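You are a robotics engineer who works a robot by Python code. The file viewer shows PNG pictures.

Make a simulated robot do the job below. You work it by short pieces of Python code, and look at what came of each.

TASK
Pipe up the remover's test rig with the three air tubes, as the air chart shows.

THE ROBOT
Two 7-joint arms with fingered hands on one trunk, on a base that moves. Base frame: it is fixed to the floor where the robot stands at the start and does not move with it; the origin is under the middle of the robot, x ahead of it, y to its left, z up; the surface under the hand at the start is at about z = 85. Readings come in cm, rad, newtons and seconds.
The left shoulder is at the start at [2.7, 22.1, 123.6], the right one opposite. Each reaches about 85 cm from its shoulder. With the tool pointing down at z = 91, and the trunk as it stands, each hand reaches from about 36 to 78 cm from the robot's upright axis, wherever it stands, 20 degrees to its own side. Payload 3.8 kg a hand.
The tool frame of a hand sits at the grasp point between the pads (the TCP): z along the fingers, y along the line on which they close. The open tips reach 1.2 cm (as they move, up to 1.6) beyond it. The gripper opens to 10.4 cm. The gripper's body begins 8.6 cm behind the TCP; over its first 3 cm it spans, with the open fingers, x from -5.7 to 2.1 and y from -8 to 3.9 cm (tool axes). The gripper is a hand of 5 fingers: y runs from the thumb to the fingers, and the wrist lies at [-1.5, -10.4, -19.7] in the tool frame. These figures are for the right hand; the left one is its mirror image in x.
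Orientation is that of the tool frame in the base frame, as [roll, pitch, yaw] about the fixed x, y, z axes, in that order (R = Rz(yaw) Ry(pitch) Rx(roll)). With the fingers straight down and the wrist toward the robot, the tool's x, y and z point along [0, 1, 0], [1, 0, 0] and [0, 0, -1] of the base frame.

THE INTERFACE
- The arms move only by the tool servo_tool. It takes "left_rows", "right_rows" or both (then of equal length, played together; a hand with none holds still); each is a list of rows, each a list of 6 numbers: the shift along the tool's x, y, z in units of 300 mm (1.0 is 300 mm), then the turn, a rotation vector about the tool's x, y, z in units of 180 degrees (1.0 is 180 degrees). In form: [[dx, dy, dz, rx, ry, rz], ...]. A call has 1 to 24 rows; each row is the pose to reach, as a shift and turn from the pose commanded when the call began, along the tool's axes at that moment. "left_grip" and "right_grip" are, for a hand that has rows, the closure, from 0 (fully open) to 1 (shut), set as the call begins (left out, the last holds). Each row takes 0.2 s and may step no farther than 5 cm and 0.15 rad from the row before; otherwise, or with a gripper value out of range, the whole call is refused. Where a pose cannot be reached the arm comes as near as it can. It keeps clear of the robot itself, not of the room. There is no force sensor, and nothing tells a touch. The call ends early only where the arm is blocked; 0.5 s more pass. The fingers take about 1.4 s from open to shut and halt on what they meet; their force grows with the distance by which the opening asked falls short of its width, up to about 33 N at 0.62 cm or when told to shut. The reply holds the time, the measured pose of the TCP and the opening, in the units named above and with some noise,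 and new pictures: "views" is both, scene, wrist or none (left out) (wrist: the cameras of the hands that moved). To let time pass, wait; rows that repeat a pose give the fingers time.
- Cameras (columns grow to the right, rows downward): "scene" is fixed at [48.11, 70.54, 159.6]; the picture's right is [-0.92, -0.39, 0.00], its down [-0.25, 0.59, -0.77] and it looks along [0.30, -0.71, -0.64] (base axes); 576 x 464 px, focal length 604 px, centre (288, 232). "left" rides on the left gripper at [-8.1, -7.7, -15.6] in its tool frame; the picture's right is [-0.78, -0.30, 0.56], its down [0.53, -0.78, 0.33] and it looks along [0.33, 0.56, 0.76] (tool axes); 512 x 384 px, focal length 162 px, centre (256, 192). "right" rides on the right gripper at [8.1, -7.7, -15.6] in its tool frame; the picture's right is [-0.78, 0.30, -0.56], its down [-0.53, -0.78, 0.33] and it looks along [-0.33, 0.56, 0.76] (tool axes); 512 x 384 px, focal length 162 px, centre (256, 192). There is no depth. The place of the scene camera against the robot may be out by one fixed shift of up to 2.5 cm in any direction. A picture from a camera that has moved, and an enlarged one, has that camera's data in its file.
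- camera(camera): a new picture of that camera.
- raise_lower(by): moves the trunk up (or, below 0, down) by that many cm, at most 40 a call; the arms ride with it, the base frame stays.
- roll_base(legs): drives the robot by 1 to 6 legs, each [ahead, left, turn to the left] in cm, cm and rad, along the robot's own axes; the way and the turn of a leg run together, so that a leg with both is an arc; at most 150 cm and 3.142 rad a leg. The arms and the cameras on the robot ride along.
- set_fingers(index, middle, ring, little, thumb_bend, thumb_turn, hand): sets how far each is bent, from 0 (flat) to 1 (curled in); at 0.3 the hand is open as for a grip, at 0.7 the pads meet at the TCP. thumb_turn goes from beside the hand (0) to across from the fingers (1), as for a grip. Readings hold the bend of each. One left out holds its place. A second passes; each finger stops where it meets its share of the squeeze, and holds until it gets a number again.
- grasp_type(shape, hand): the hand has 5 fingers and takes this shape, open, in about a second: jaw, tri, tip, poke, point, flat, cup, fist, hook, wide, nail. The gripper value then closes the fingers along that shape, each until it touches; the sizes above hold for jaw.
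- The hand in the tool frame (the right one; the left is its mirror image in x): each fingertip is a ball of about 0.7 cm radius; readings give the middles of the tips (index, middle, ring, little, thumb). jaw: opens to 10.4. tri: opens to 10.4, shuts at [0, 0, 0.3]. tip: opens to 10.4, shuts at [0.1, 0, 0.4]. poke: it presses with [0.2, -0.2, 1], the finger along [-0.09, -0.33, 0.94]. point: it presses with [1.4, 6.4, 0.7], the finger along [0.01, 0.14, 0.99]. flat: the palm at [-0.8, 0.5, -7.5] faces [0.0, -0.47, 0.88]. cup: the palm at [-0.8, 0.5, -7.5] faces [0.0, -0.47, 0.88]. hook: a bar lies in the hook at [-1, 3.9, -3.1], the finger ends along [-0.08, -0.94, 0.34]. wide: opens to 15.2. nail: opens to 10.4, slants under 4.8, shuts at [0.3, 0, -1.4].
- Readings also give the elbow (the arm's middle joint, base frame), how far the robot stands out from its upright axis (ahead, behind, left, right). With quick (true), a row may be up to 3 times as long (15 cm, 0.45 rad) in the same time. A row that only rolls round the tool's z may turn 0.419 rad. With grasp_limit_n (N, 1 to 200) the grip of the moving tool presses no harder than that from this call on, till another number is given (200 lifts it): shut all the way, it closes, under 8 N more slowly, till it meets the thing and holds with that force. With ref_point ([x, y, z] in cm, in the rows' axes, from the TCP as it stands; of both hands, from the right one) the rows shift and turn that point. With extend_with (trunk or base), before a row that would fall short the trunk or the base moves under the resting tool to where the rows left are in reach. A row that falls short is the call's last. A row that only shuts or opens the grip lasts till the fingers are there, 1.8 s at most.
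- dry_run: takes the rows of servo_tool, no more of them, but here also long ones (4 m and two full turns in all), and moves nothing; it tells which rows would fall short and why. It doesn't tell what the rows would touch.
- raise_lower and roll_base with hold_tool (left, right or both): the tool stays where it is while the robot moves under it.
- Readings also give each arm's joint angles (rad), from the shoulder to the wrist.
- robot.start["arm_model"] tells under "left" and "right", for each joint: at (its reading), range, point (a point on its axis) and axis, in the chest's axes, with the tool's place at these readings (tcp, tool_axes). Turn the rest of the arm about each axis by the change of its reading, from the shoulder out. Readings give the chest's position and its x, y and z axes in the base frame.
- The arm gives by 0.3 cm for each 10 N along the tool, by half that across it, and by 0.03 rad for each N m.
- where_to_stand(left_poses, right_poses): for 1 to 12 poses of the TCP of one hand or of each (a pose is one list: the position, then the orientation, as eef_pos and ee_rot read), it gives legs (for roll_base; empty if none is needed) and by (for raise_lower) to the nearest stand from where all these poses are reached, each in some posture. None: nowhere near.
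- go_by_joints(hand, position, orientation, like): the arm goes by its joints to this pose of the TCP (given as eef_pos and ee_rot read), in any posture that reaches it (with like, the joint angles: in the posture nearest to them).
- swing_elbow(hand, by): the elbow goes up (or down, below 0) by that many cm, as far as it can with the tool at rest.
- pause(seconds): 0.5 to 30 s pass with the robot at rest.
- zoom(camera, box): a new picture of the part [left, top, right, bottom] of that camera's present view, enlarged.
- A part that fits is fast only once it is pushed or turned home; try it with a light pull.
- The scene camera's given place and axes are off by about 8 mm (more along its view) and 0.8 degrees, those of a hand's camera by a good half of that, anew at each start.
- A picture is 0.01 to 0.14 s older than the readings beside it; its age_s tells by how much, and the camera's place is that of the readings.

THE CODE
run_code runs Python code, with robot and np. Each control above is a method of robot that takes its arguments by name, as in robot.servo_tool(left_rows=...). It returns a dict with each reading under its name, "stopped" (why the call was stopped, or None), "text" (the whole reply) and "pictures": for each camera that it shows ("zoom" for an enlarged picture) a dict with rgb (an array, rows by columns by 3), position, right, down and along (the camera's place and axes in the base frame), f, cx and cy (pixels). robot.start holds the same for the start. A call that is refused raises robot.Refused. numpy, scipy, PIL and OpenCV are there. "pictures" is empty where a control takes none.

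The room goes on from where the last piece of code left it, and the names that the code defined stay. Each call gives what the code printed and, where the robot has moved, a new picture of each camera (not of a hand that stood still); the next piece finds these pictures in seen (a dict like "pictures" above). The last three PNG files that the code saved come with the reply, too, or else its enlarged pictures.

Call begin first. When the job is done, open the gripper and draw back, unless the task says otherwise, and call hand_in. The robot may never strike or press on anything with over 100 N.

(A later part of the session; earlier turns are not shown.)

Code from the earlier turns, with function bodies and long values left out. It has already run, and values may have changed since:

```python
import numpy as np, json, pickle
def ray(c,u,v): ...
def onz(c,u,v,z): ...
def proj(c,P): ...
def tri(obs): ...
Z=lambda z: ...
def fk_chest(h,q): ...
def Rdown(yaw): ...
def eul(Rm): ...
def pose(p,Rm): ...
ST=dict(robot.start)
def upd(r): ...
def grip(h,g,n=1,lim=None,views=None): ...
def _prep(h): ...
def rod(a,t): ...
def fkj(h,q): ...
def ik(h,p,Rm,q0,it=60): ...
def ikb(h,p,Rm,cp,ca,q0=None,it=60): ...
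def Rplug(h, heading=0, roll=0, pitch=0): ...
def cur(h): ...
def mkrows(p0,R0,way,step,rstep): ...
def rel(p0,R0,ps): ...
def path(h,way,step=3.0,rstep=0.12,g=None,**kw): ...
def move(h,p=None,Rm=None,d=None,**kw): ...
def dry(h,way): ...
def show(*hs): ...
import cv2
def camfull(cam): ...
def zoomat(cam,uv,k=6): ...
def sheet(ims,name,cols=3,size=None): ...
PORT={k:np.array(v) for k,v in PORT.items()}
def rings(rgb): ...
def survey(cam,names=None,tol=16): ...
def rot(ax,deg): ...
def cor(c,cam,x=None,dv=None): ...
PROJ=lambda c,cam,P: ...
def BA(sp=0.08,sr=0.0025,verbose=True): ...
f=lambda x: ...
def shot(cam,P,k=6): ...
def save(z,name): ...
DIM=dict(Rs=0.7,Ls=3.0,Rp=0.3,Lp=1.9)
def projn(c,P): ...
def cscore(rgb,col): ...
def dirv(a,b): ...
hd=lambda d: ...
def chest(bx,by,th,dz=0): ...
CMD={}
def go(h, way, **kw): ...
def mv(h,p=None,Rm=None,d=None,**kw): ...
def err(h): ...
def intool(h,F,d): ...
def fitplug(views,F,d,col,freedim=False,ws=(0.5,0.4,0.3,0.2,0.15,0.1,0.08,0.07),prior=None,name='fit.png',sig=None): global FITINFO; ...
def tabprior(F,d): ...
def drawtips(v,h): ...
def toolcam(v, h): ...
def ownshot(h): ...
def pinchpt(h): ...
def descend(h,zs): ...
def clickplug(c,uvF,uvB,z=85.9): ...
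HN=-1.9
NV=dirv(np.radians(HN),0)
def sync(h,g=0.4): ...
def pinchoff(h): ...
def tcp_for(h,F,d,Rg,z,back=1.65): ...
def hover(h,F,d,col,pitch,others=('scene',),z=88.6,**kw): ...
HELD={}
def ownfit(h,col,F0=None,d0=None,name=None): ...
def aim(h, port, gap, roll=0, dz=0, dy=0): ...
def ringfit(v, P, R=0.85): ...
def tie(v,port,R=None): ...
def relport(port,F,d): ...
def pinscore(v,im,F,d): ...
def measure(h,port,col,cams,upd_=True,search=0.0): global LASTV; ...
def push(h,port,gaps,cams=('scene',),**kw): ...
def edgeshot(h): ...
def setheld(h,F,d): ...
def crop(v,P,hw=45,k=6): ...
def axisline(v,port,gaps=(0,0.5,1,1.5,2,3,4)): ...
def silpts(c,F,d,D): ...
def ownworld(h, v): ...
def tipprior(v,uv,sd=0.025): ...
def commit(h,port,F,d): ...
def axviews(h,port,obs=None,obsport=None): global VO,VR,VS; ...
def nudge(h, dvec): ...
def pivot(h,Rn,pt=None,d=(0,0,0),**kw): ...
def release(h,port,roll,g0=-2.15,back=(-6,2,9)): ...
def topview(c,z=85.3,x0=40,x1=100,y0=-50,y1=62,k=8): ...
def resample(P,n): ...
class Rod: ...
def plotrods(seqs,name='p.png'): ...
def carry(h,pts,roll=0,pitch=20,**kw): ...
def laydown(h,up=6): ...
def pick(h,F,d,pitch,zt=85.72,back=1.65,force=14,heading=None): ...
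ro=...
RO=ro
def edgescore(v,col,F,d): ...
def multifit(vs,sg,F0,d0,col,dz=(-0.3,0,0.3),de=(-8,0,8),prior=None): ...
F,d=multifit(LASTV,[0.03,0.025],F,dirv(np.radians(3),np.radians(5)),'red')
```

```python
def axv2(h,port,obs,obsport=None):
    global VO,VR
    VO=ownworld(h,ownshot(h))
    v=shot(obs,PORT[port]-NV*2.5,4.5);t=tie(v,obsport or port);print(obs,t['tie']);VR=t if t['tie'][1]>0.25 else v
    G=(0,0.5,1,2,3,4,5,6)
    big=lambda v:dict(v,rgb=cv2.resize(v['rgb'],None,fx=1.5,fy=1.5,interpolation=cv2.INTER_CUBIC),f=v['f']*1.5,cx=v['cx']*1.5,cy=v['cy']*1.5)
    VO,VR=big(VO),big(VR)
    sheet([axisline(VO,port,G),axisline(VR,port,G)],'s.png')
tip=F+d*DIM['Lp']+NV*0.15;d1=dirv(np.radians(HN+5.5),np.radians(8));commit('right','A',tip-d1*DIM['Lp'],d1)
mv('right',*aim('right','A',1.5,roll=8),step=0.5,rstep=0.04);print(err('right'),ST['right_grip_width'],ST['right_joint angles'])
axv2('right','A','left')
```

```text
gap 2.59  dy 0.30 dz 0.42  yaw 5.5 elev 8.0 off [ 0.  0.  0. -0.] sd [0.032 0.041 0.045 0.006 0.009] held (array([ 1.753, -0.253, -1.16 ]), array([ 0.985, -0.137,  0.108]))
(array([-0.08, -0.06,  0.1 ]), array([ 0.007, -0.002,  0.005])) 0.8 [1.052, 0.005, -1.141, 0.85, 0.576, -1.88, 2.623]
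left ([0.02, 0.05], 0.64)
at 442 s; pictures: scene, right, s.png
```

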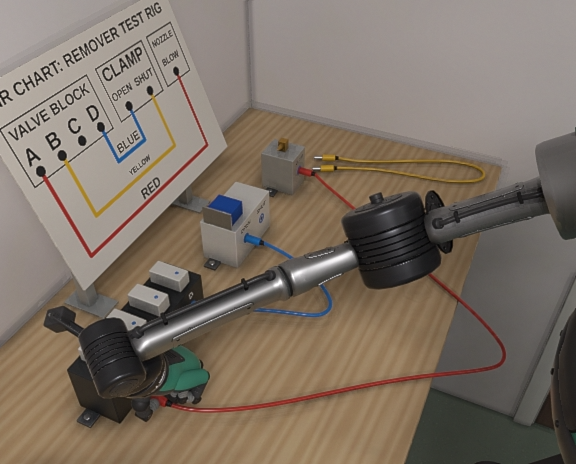

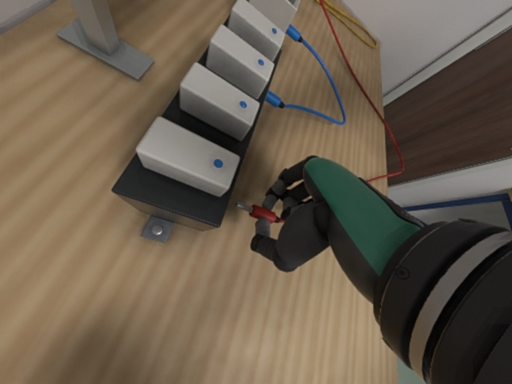

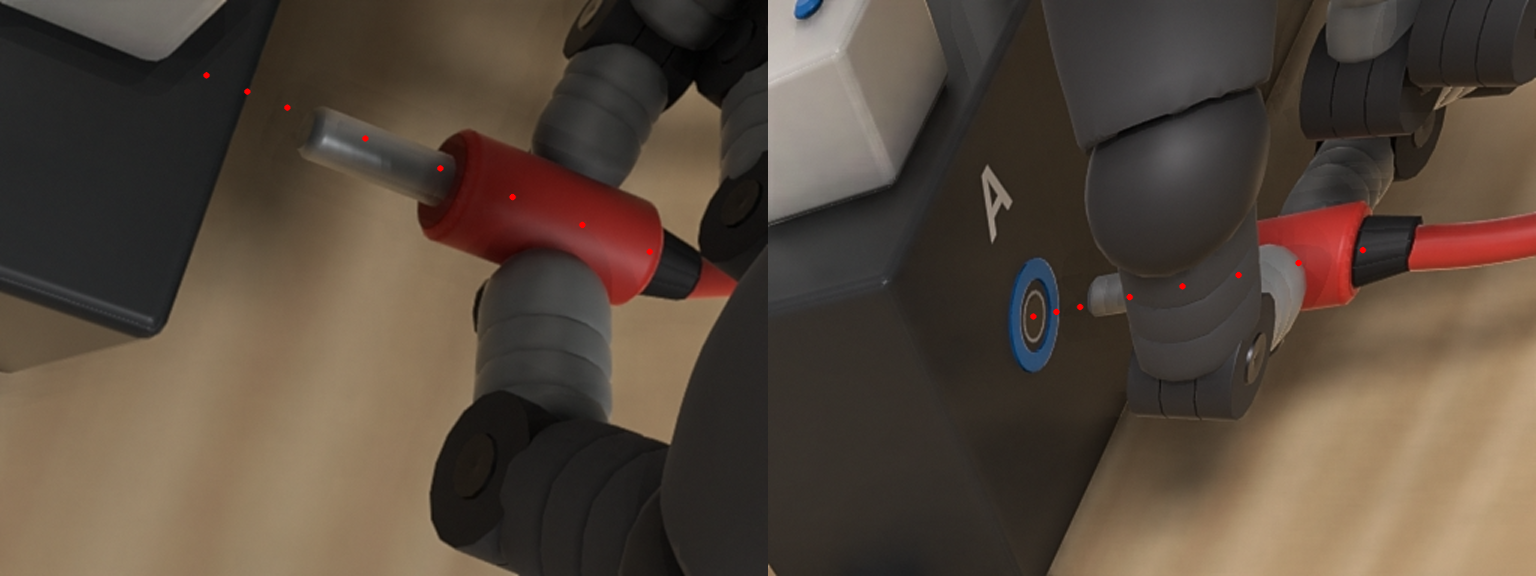

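```python
vo_old,vl_old=LASTV
v3_=shot('left',PORT['A']+[0,2,2],4.5);v3_=tie(v3_,'A');print(v3_['tie'])
Cn=np.array([86.05,39.2,93.4])
ims=[crop(vo_old,Cn,45,5),crop(v3_,Cn,45,5),crop(VO,Cn,75,3)]
for i in ims: print(projn(i,Cn))
sheet([i['rgb'] for i in ims],'s.png')
```

```text
([0.01, 0.04], 0.63)
[226.67  224.204]
[225.83  223.634]
[225.035 226.383]
at 446 s; pictures: s.png
```

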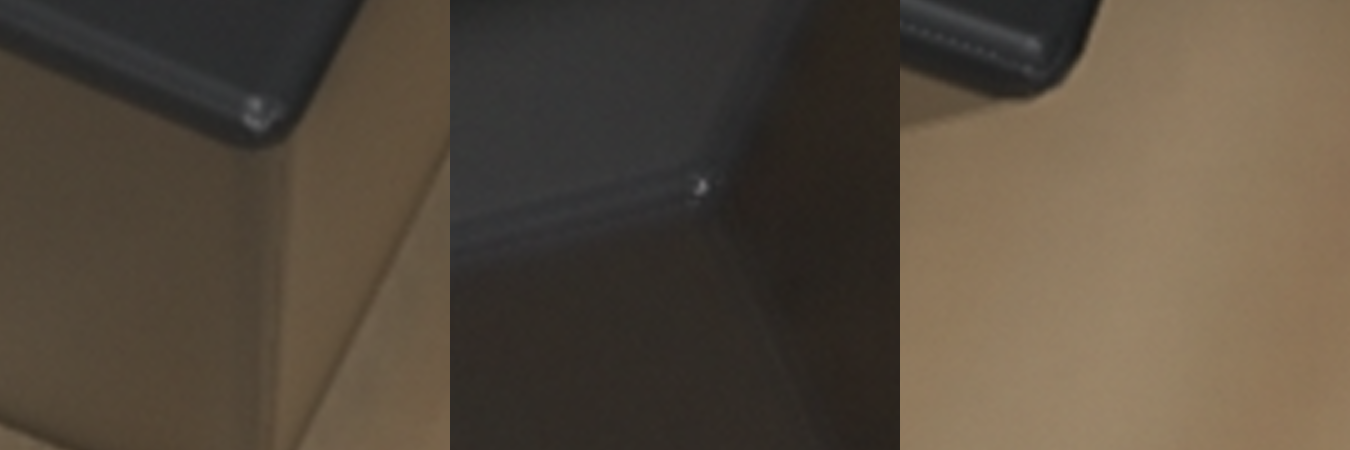

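```python
CA_,e_=tri([(ims[0],262,118),(ims[1],255,192)]);print(CA_,e_,projn(ims[2],CA_))
def tiept(v,vc,P,uv):
    sc_=vc['f']/((P-vc['position'])@vc['along']);sh=(np.array(uv)-projn(vc,P))/sc_;print('shift',sh)
    return dict(v,position=v['position']-v['right']*sh[0]-v['down']*sh[1])
vo=tiept(VO,ims[2],CA_,(143,66));p,Rm=CMD['right']
F,d=multifit([vo,dict(VR,only='sleeve')],[0.04,0.025],p+Rm@HELD['right'][0],Rm@HELD['right'][1],'red',prior=tipprior(VR,[1097-768,296]),dz=(-0.3,0),de=(0,6));commit('right','A',F,d)
```

```text
[86.141 38.754 93.218] [0.02, 0.02] [225.81   56.687]
shift [-0.225  0.025]
[(np.float64(60.7), (-0.9, 3.5)), (np.float64(60.7), (-1.0, 3.4)), (np.float64(60.6), (-0.9, 3.5)), (np.float64(60.6), (-1.0, 3.5))]
gap 1.36  dy 0.11 dz 0.25  yaw 0.9 elev 3.4 off [-0.07 -0.01  0.03  0.  ] sd [0.021 0.037 0.033 0.006 0.012] held (array([ 1.896, -0.375, -1.272]), array([ 0.986, -0.16 ,  0.053]))
at 446 s; pictures: fit.png
```

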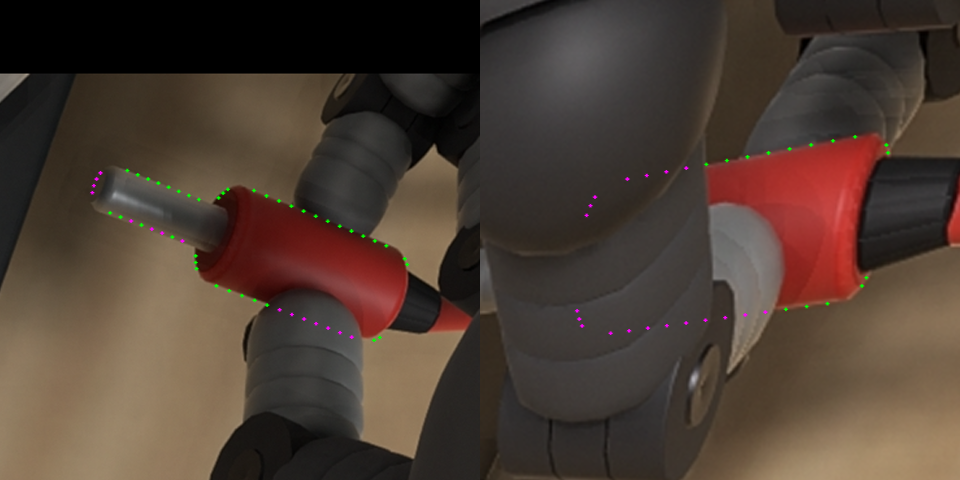

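```python
p,Rm=CMD['right'];tip=p+Rm@(HELD['right'][0]+HELD['right'][1]*DIM['Lp']);d1=dirv(np.radians(HN+0.5),np.radians(1.0));commit('right','A',tip-d1*DIM['Lp'],d1)
mv('right',*aim('right','A',0.3,roll=8),step=0.4,rstep=0.04);print(err('right'),ST['right_grip_width'],ST['right_joint angles'])
axv2('right','A','left')
```

```text
gap 1.36  dy 0.11 dz 0.25  yaw 0.5 elev 1.0 off [-0.07 -0.01  0.03  0.  ] sd [0.021 0.037 0.033 0.006 0.012] held (array([ 1.898, -0.398, -1.346]), array([ 0.985, -0.148,  0.092]))
(array([ 0.03, -0.16,  0.1 ]), array([ 0.002, -0.001, -0.002])) 0.8 [1.108, -0.042, -1.189, 0.709, 0.641, -1.829, 2.595]
left ([0.01, 0.03], 0.37)
at 451 s; pictures: scene, right, s.png
```

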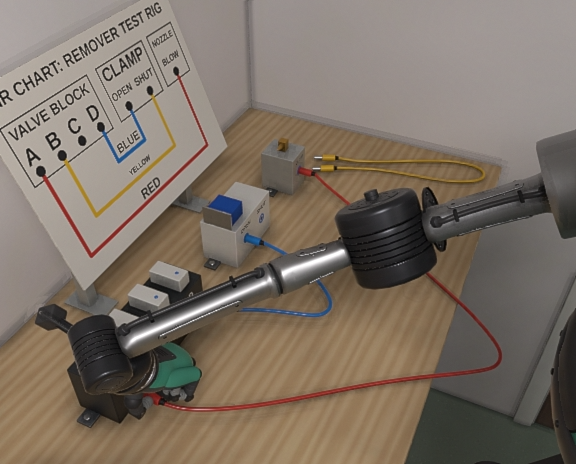

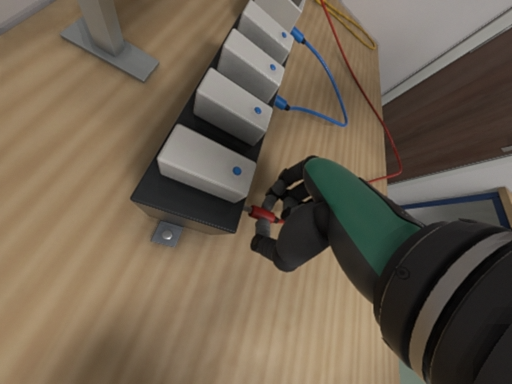

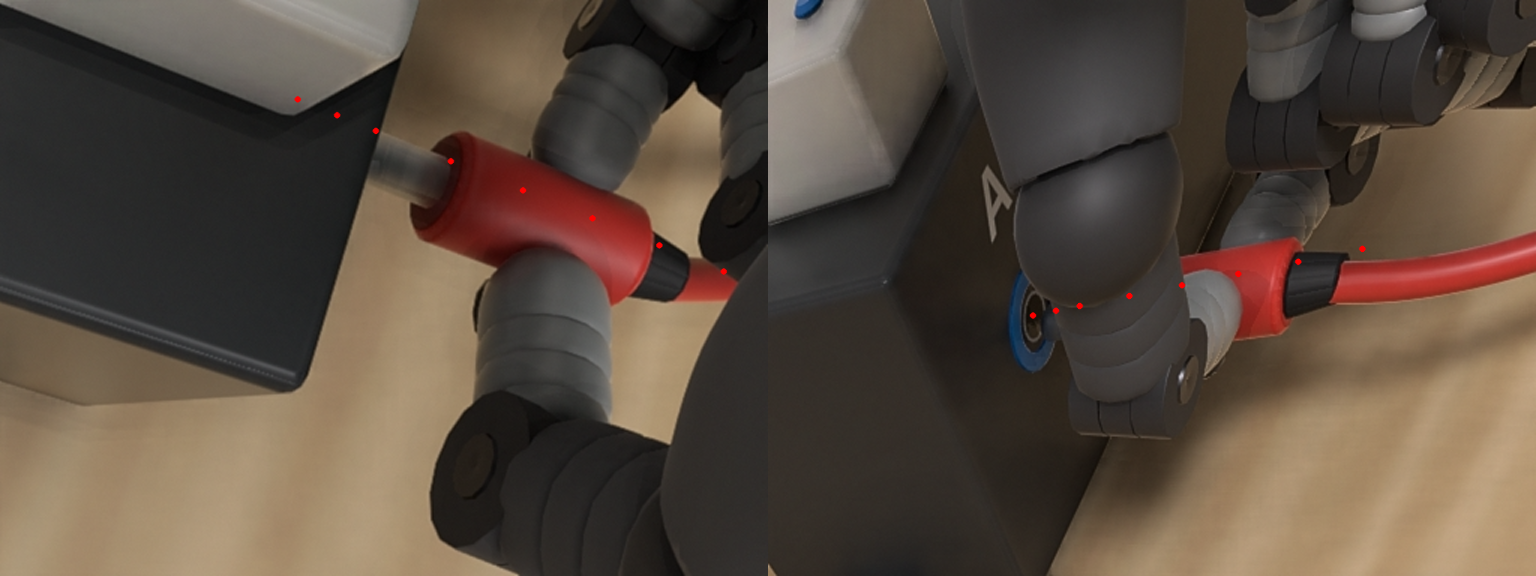

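```python
c3=crop(VO,CA_,75,3);cl_=crop(VR,PORT['A'],45,5)
sheet([c3['rgb'],axisline(cl_,'A',(0,0.25,0.5))],'s.png');print(projn(c3,CA_))
```

```text
[223.884 223.53 ]
at 451 s; pictures: s.png
```

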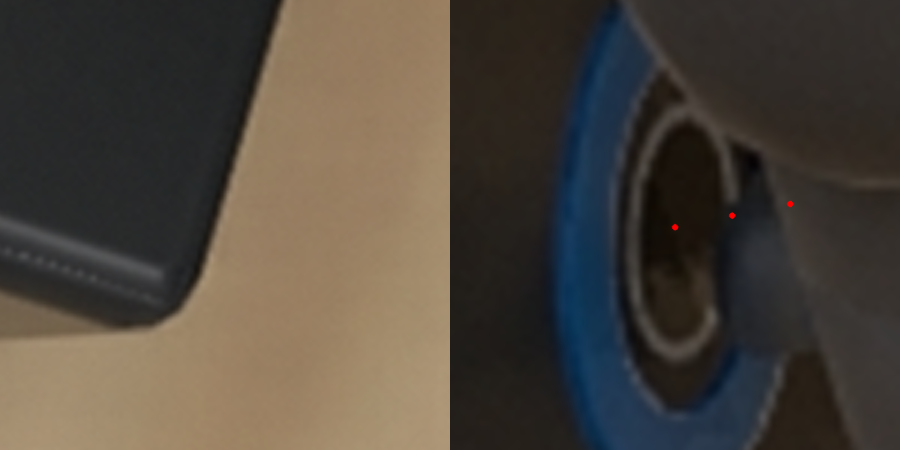

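```python
vo=tiept(VO,c3,CA_,(162,296));p,Rm=CMD['right']
F,d=multifit([dict(vo,only='sleeve'),dict(VR,only='sleeve')],[0.04,0.025],p+Rm@HELD['right'][0]+[0,0,-0.2],Rm@HELD['right'][1],'red',prior=tipprior(cl_,[305,262],0.04),dz=(-0.3,0),de=(0,6));commit('right','A',F,d)
```

```text
shift [-0.17   0.199]
[(np.float64(48.5), (-0.8, 3.9)), (np.float64(48.2), (-0.7, 4.2)), (np.float64(48.2), (-0.6, 4.3)), (np.float64(48.2), (-0.6, 4.3))]
gap 0.22  dy 0.03 dz -0.17  yaw 0.9 elev 3.7 off [-0.08 -0.    0.02  0.  ] sd [0.023 0.038 0.038 0.01  0.015] held (array([ 1.961, -0.371, -1.047]), array([ 0.985, -0.173,  0.03 ]))
at 451 s; pictures: fit.png
```

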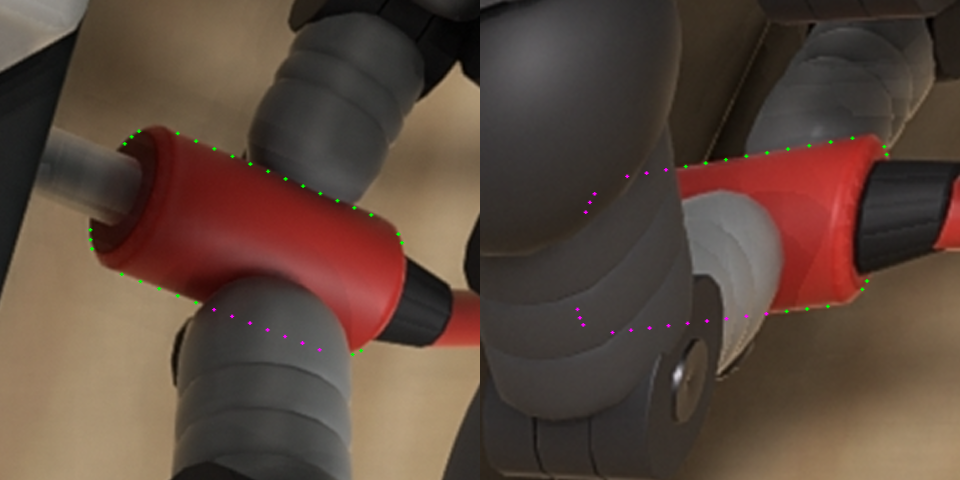

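```python
ims=[]
def st(dv):
    mv('right',d=dv,step=0.25);print(err('right'),ST['right_grip_width']);v=shot('left',PORT['A']-NV*2,6);ims.append(axisline(v,'A',(0,1,2,3,4,5)));ims.append(ownshot('right')['rgb'])
st(np.array([0,-0.03,0.17]));st(NV*0.5);st(NV*0.5+[0,0,0.08])
sheet(ims[0::2]+ims[1::2],'s.png')
```

```text
(array([0.02, 0.  , 0.11]), array([ 0.001, -0.002,  0.002])) 0.8
(array([ 0.03, -0.04,  0.02]), array([ 0.001, -0.002,  0.002])) 0.8
(array([-0.05, -0.02, -0.07]), array([ 0.001, -0.002,  0.002])) 0.79
at 460 s; pictures: scene, right, s.png
```

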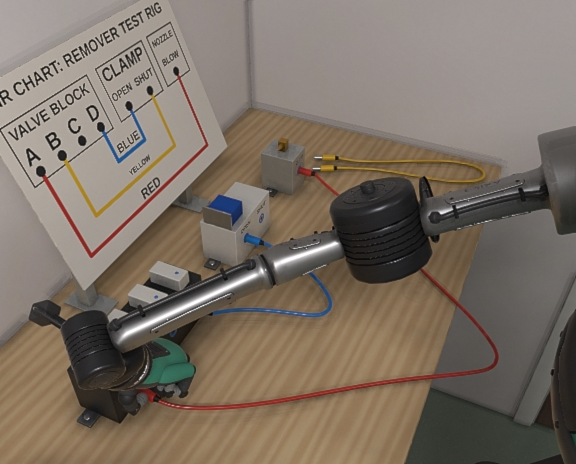

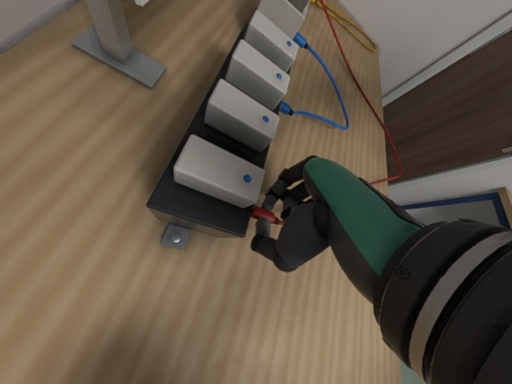

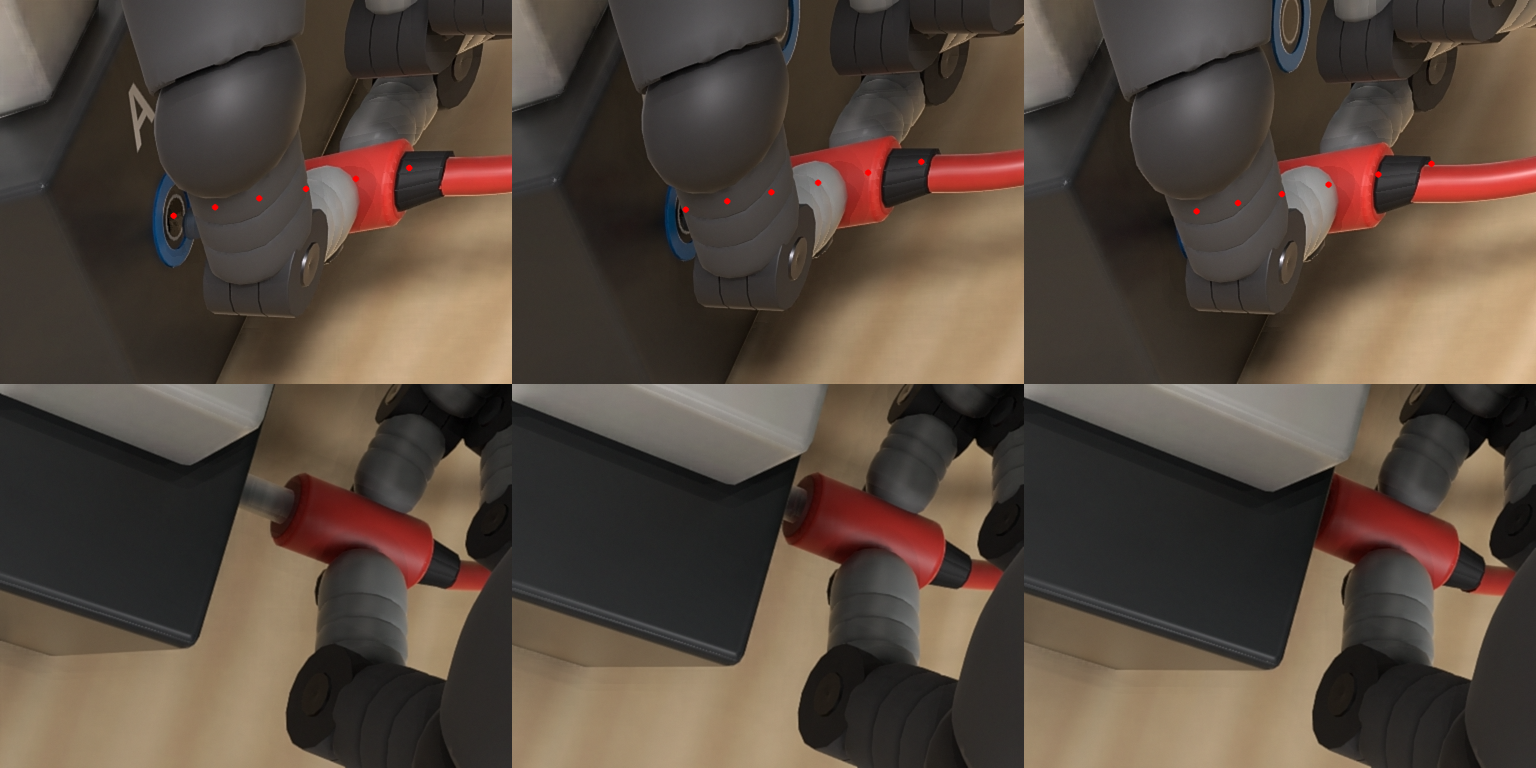

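```python
pivot('right',Rplug('right',HN-1,8,15),d=(0.05,0,0.15));print(err('right'),ST['right_grip_width'])
p,Rm=CMD['right'];HELD['right']=(Rm.T@(PORT['A']-NV*1.1-p),Rm.T@NV);print(HELD['right'])
axv2('right','A','left')
```

```text
(array([-0.09, -0.04,  0.03]), array([-0.003,  0.   ,  0.003])) 0.72
(array([ 1.791, -0.166, -0.692]), array([ 0.965, -0.017,  0.261]))
left ([0.0, 0.03], 0.43)
at 462 s; pictures: scene, right, s.png
```

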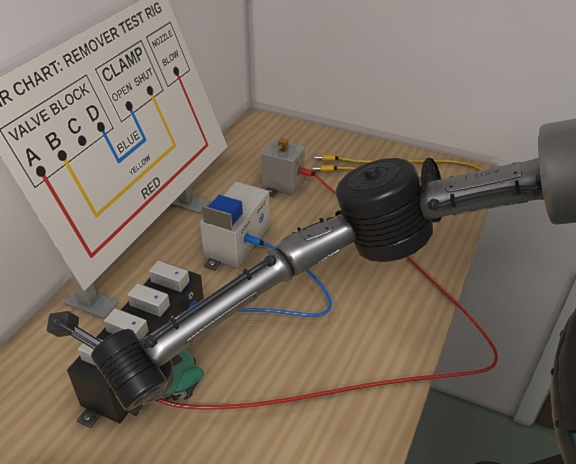

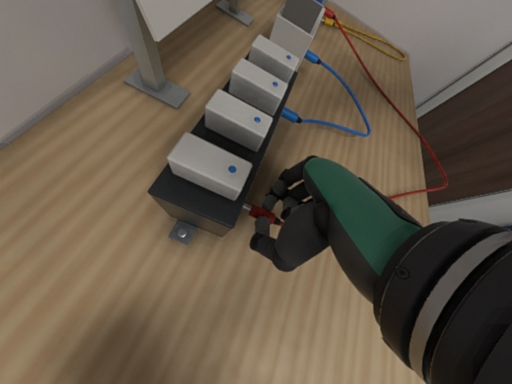

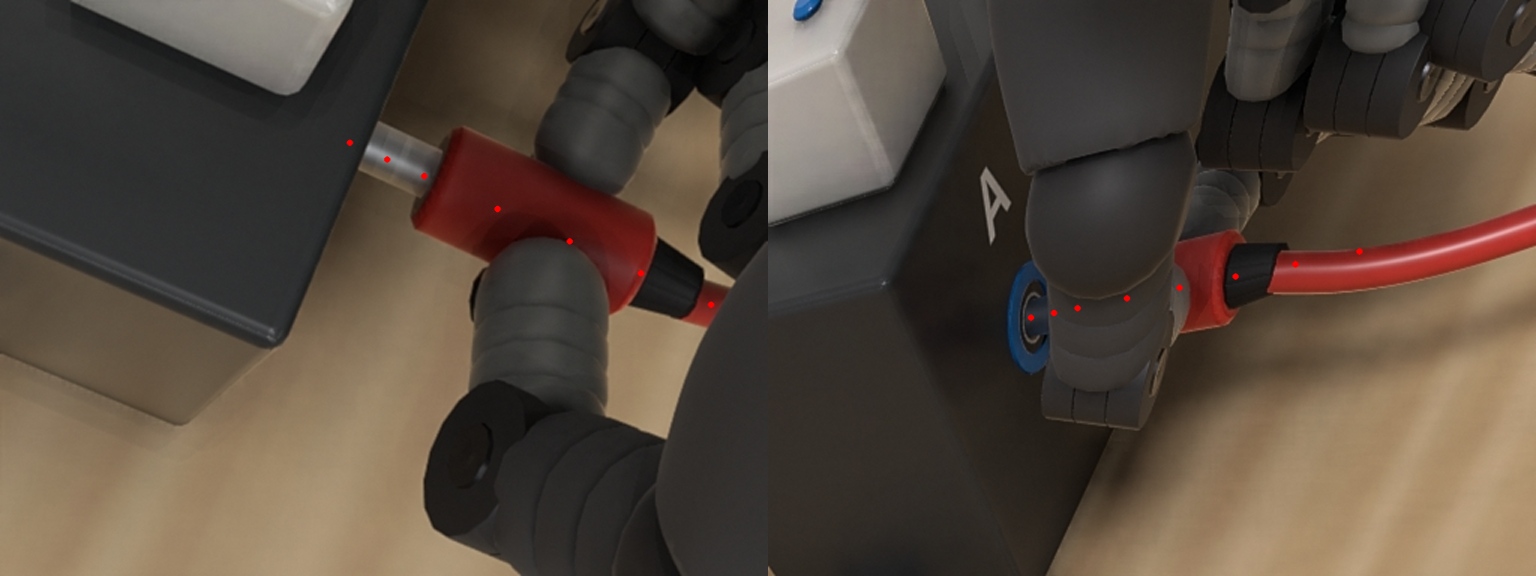

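```python
grip('right',1.0,n=1,lim=22)
push('right','A',[-1.9,-2.5,-2.9],cams=('left',),roll=8)
```

```text
gap cmd -1.9 err (array([-0.45, -0.06, -0.14]), array([-0.005,  0.001,  0.002])) w 0.63 [0.41, 0.98, -1.36] [0.24, -1.14, -1.52]
gap cmd -2.5 err (array([-0.55, -0.11,  0.  ]), array([-0.005, -0.001,  0.001])) w 0.64 [0.41, 0.98, -1.36] [0.0, -1.17, -1.67]
gap cmd -2.9 err (array([-0.6 ,  0.04,  0.01]), array([ 0.003,  0.002, -0.001])) w 0.63 [0.41, 0.98, -1.36] [0.07, -1.28, -1.62]
at 465 s; pictures: scene, right, s.png
```

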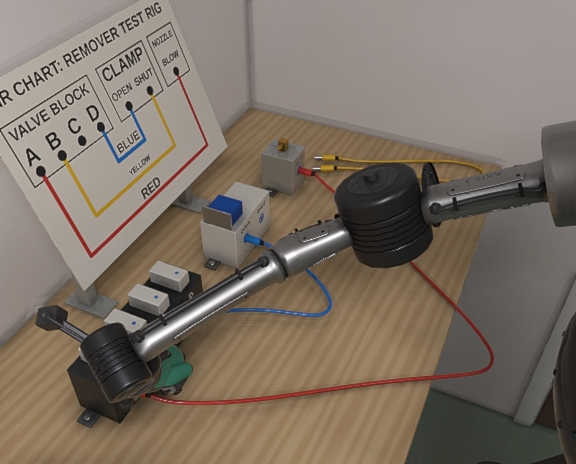

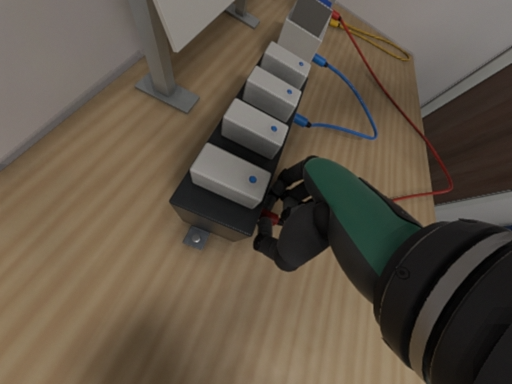

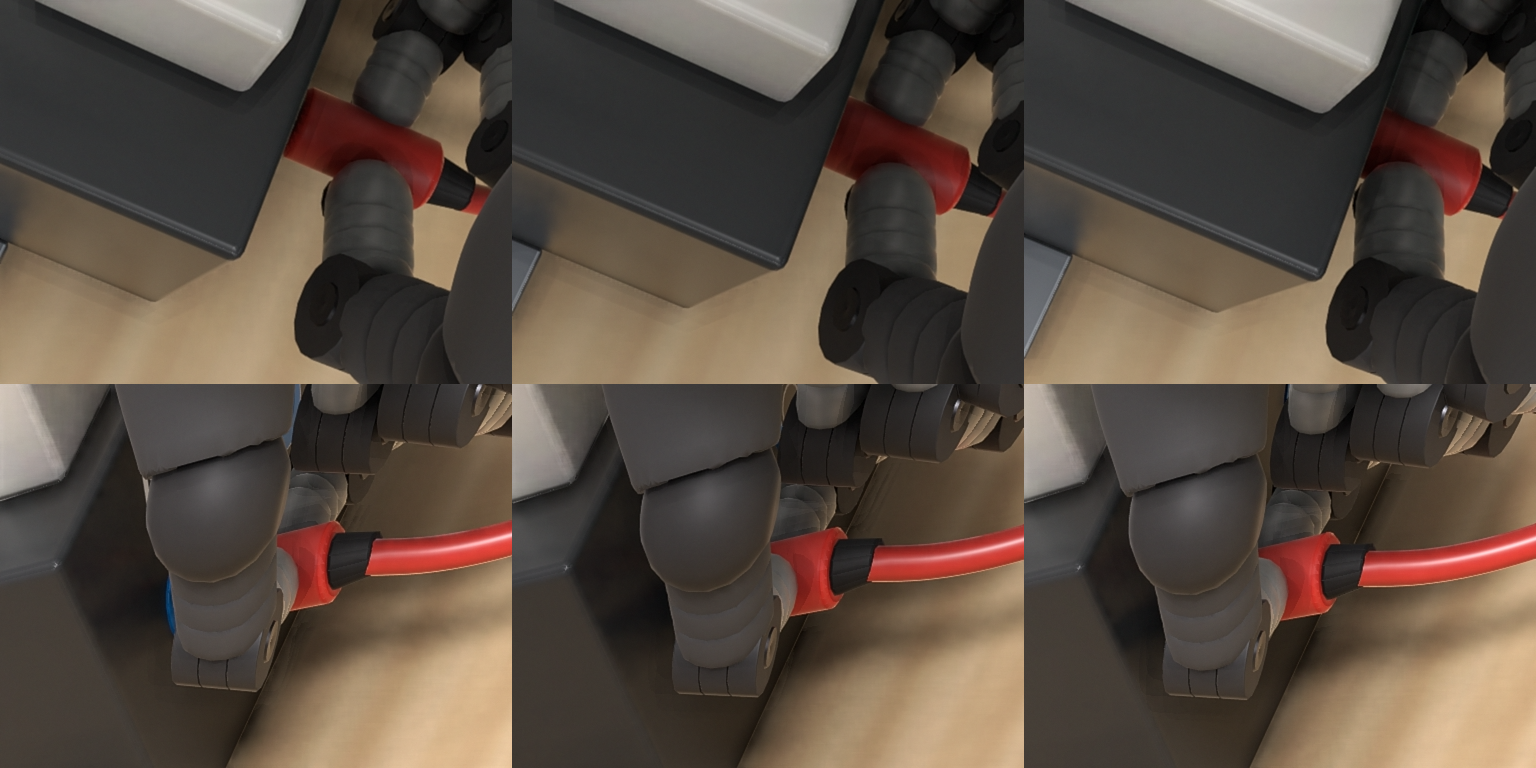

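```python
mv('right',*aim('right','A',-3.2,roll=8),step=0.25);print(err('right'))
mv('right',*aim('right','A',-2.25,roll=8),step=0.25);print(err('right'))
release('right','A',8,g0=-2.25,back=(-7,-4,9))
z=shot('left',PORT['A']-NV*1.5,6);save(z,'t.png')
```

```text
(array([-0.65, -0.02,  0.01]), array([0.002, 0.003, 0.001]))
(array([ 0.17,  0.02, -0.09]), array([ 0.001, -0.004,  0.001]))
tug (array([0.12, 0.02, 0.08]), array([0.   , 0.003, 0.   ])) 0.75
2.78
at 473 s; pictures: scene, right, s.png, t.png
```

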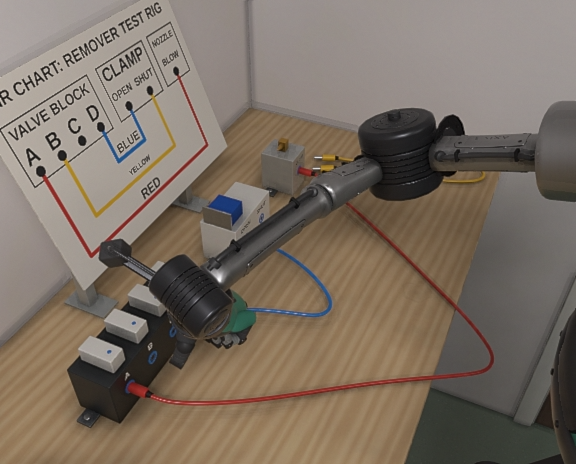

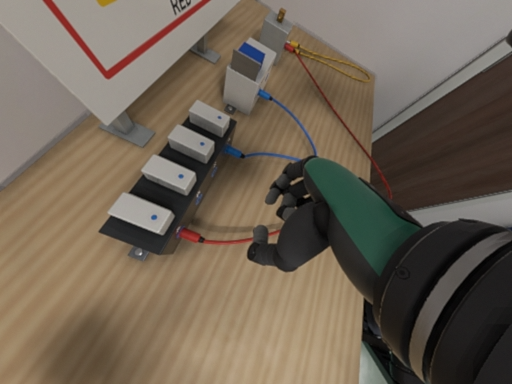

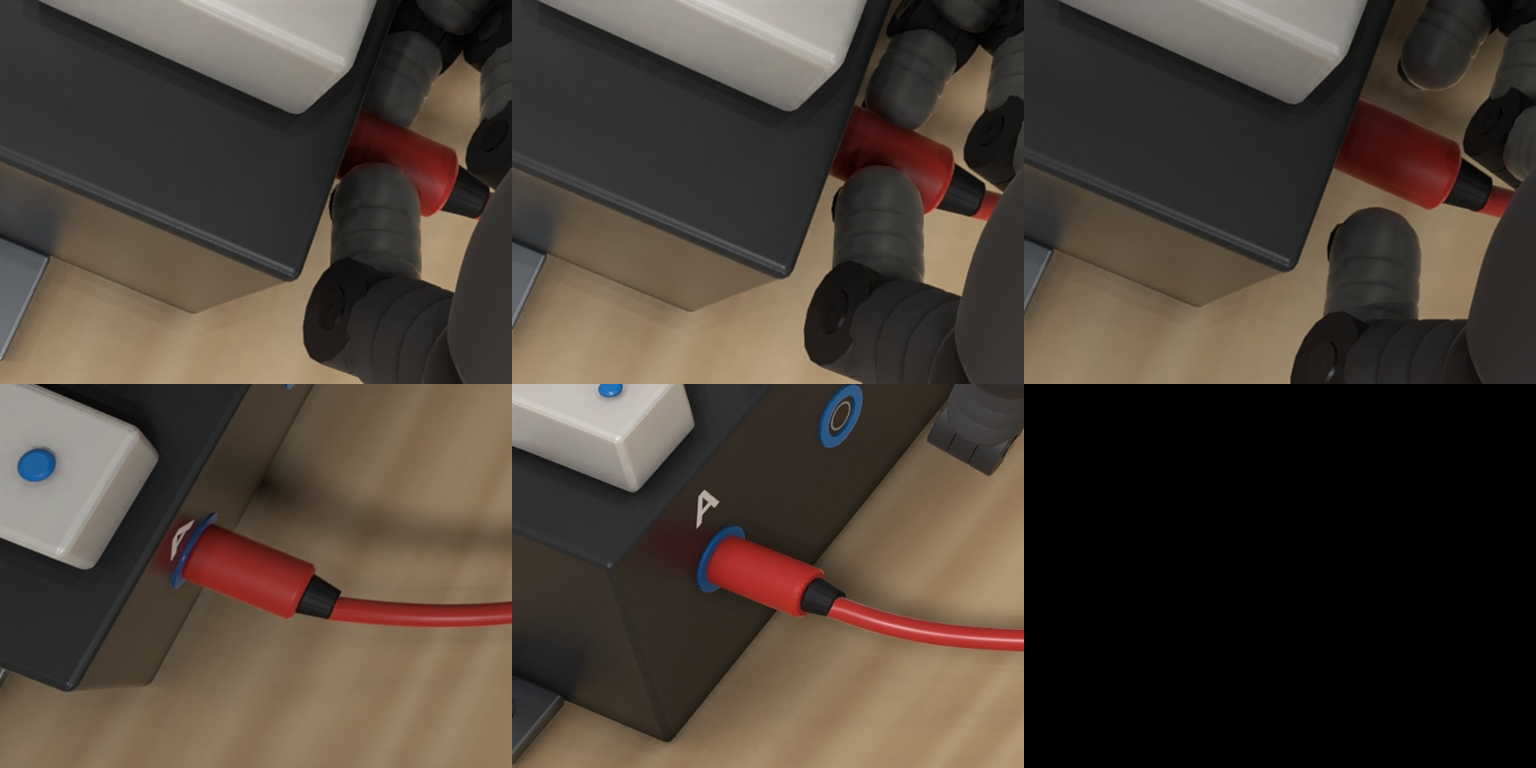

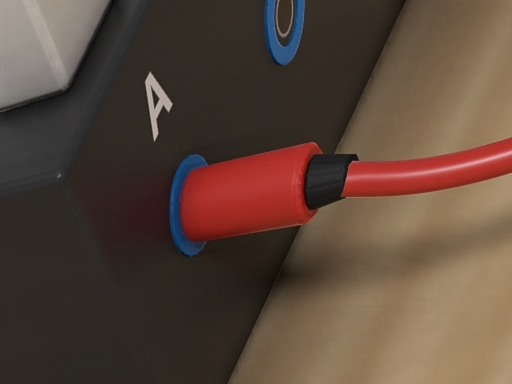

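```python
go('left',[([83,56,103],Rdown(50)),([68,62,106],Rdown(75))])
go('right',[([72,22,103],Rplug('right',40,0,15))])
r=upd(robot.roll_base(legs=[[-1.5,0,-0.137],[0,-21,0]]));CMD['left']=CMD['right']=None;show()
mv('right',[74,-26,100],Rplug('right',30,0,15))
sc=cor(camfull('scene'),'scene');sheet([topview(sc)],'s.png');show('right')
```

```text
left [69.64, 34.96, 105.99] [3.138, 0.002, 1.172] w 2.68 q [1.199, 1.283, -1.203, 2.197, 1.133, -1.056, 0.576] elb [37.83, 63.99, 124.52]
right [68.12, -4.96, 103.1] [3.139, -0.262, 0.561] w 2.78 q [1.356, 0.993, -1.524, 2.276, 0.717, -1.785, 2.318] elb [44.75, -30.49, 123.79]
base [24.84, 14.4, -0.003] out [50.3, 33.9, 56.7, 50.7] chest [22.98, 14.81, 127.86] t 481.4
right [74.07, -26.42, 99.83] [-3.135, -0.266, 0.528] w 2.78 q [1.253, 1.395, -1.463, 1.962, 0.726, -1.237, 1.899] elb [34.4, -35.94, 125.04]
base [24.83, 14.4, -0.003] out [52.1, 33.9, 56.4, 57.0] chest [23.07, 14.4, 127.99] t 483.4
at 483 s; pictures: scene, right, left, s.png
```

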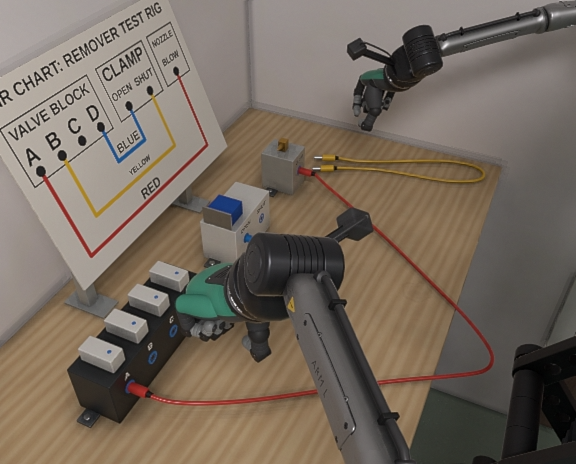

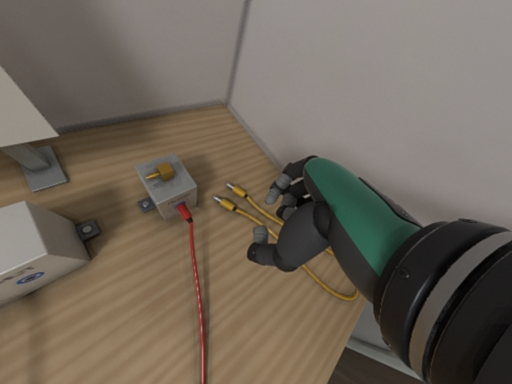

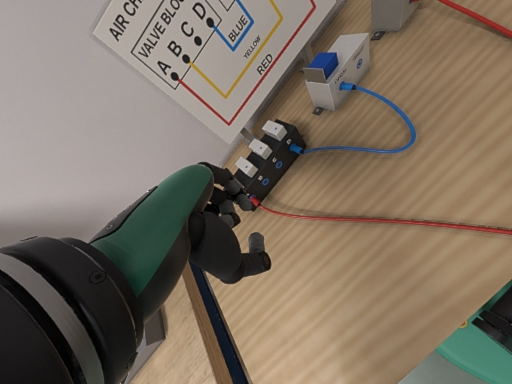

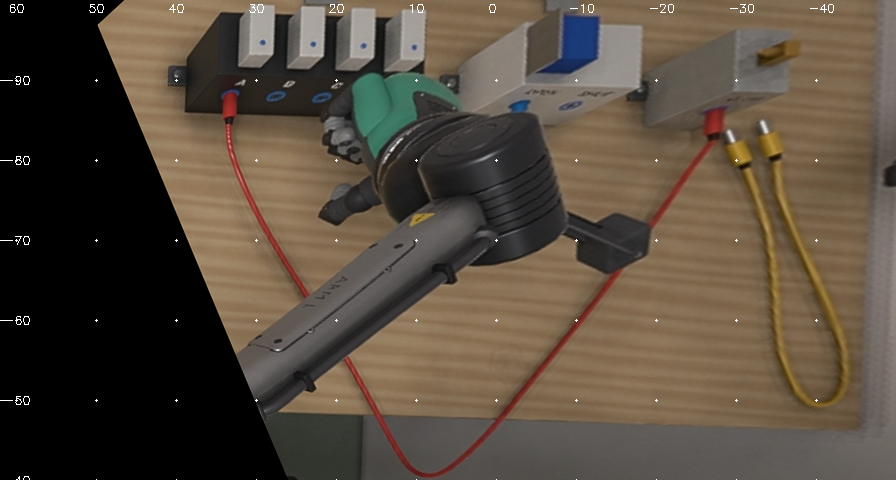

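```python
mv('left',[62,56,106],Rdown(62))
cr=cor(camfull('right'),'right');F0,d0=clickplug(cr,(221,201),(234,208));print(F0,hd(d0))
Fy2,dy2=fitplug([shot('right',F0,5),shot('scene',F0,6)],F0,d0,'yellow',prior=tabprior,name='fit0.png');print(Fy2,hd(dy2),FITINFO['off'])
grip('right',0.79)
Fy2,dy2=hover('right',Fy2,dy2,'yellow',17,others=(),z=89.5);show('right');print(ST['right_fingertips'])
```

```text
[ 81.844 -28.844  86.05 ] (29.3, 6.6)
[ 81.958 -29.111  85.671] (19.6, -4.1) [-0.02 -0.07  0.06 -0.01]
[ 81.797 -29.101  85.704] (22.7, 0.7) [ 0.01 -0.01] (array([ 0.01, -0.11, -0.02]), array([ 0.001, -0.001,  0.   ]))
right [80.64, -29.83, 88.03] [-3.141, -0.298, 0.342] w 2.25 q [1.136, 1.059, -1.564, 1.436, 0.604, -1.061, 2.11] elb [41.88, -31.59, 120.39]
base [24.84, 14.4, -0.003] out [57.6, 33.9, 56.5, 52.3] chest [23.05, 14.7, 127.96] t 489.0
[[0.2, 1.87, -1.42], [-0.89, -0.45, -4.66], [-2.53, -0.73, -5.39], [-3.57, -0.84, -6.16], [0.25, -1.91, -1.48]]
at 489 s; pictures: scene, right, left, fit0.png, fit.png
```

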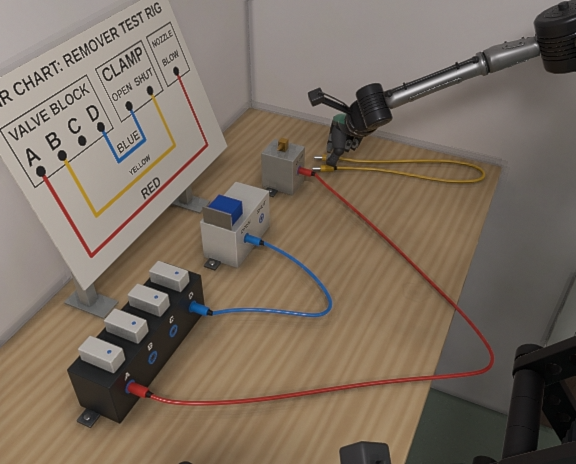

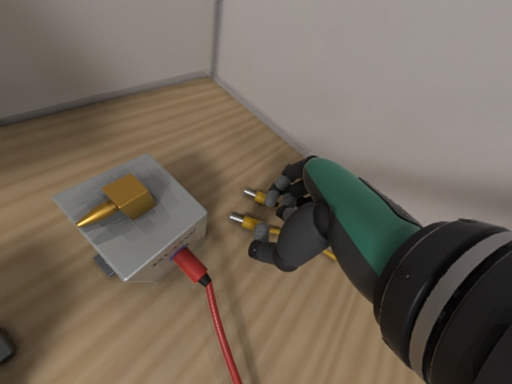

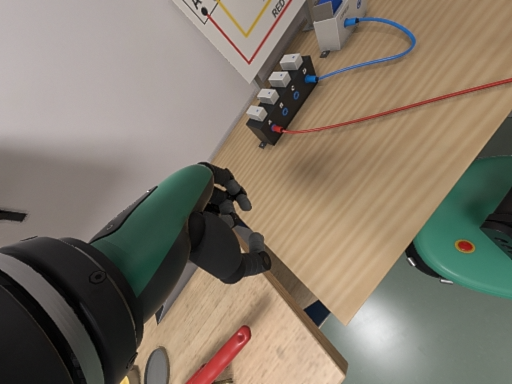

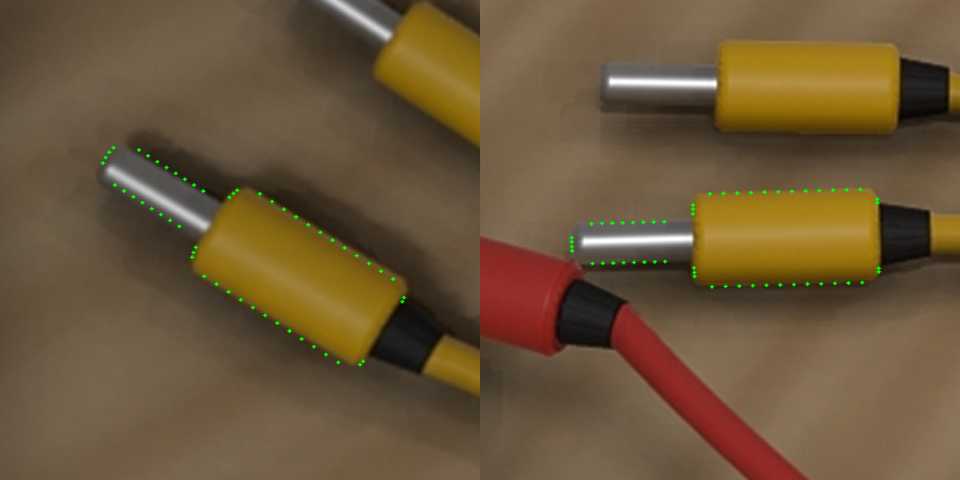

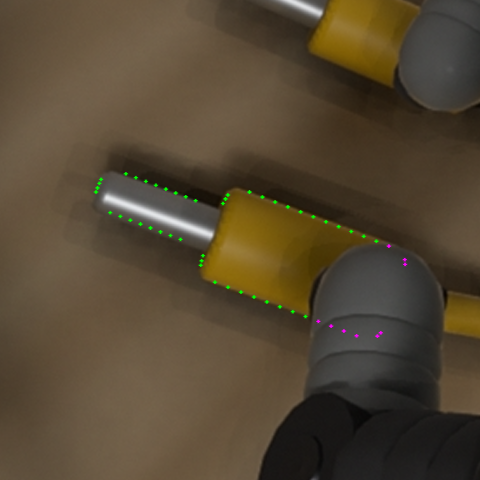

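```python
import inspect
show('right','left')
print(Fy2,dy2)
```

```text
right [80.64, -29.83, 88.03] [-3.141, -0.298, 0.342] w 2.25 q [1.136, 1.059, -1.564, 1.436, 0.604, -1.061, 2.11] elb [41.88, -31.59, 120.39]
left [61.99, 55.88, 105.98] [3.137, 0.001, 1.086] w 2.68 q [1.192, 1.904, -1.316, 2.075, 1.878, -0.778, -0.424] elb [21.16, 65.11, 131.46]
base [24.84, 14.4, -0.003] out [57.6, 33.9, 56.5, 52.3] chest [23.05, 14.7, 127.96] t 489.0
[ 81.797 -29.101  85.704] [0.922 0.386 0.012]
at 489 s; pictures: none, as the robot has not moved
```

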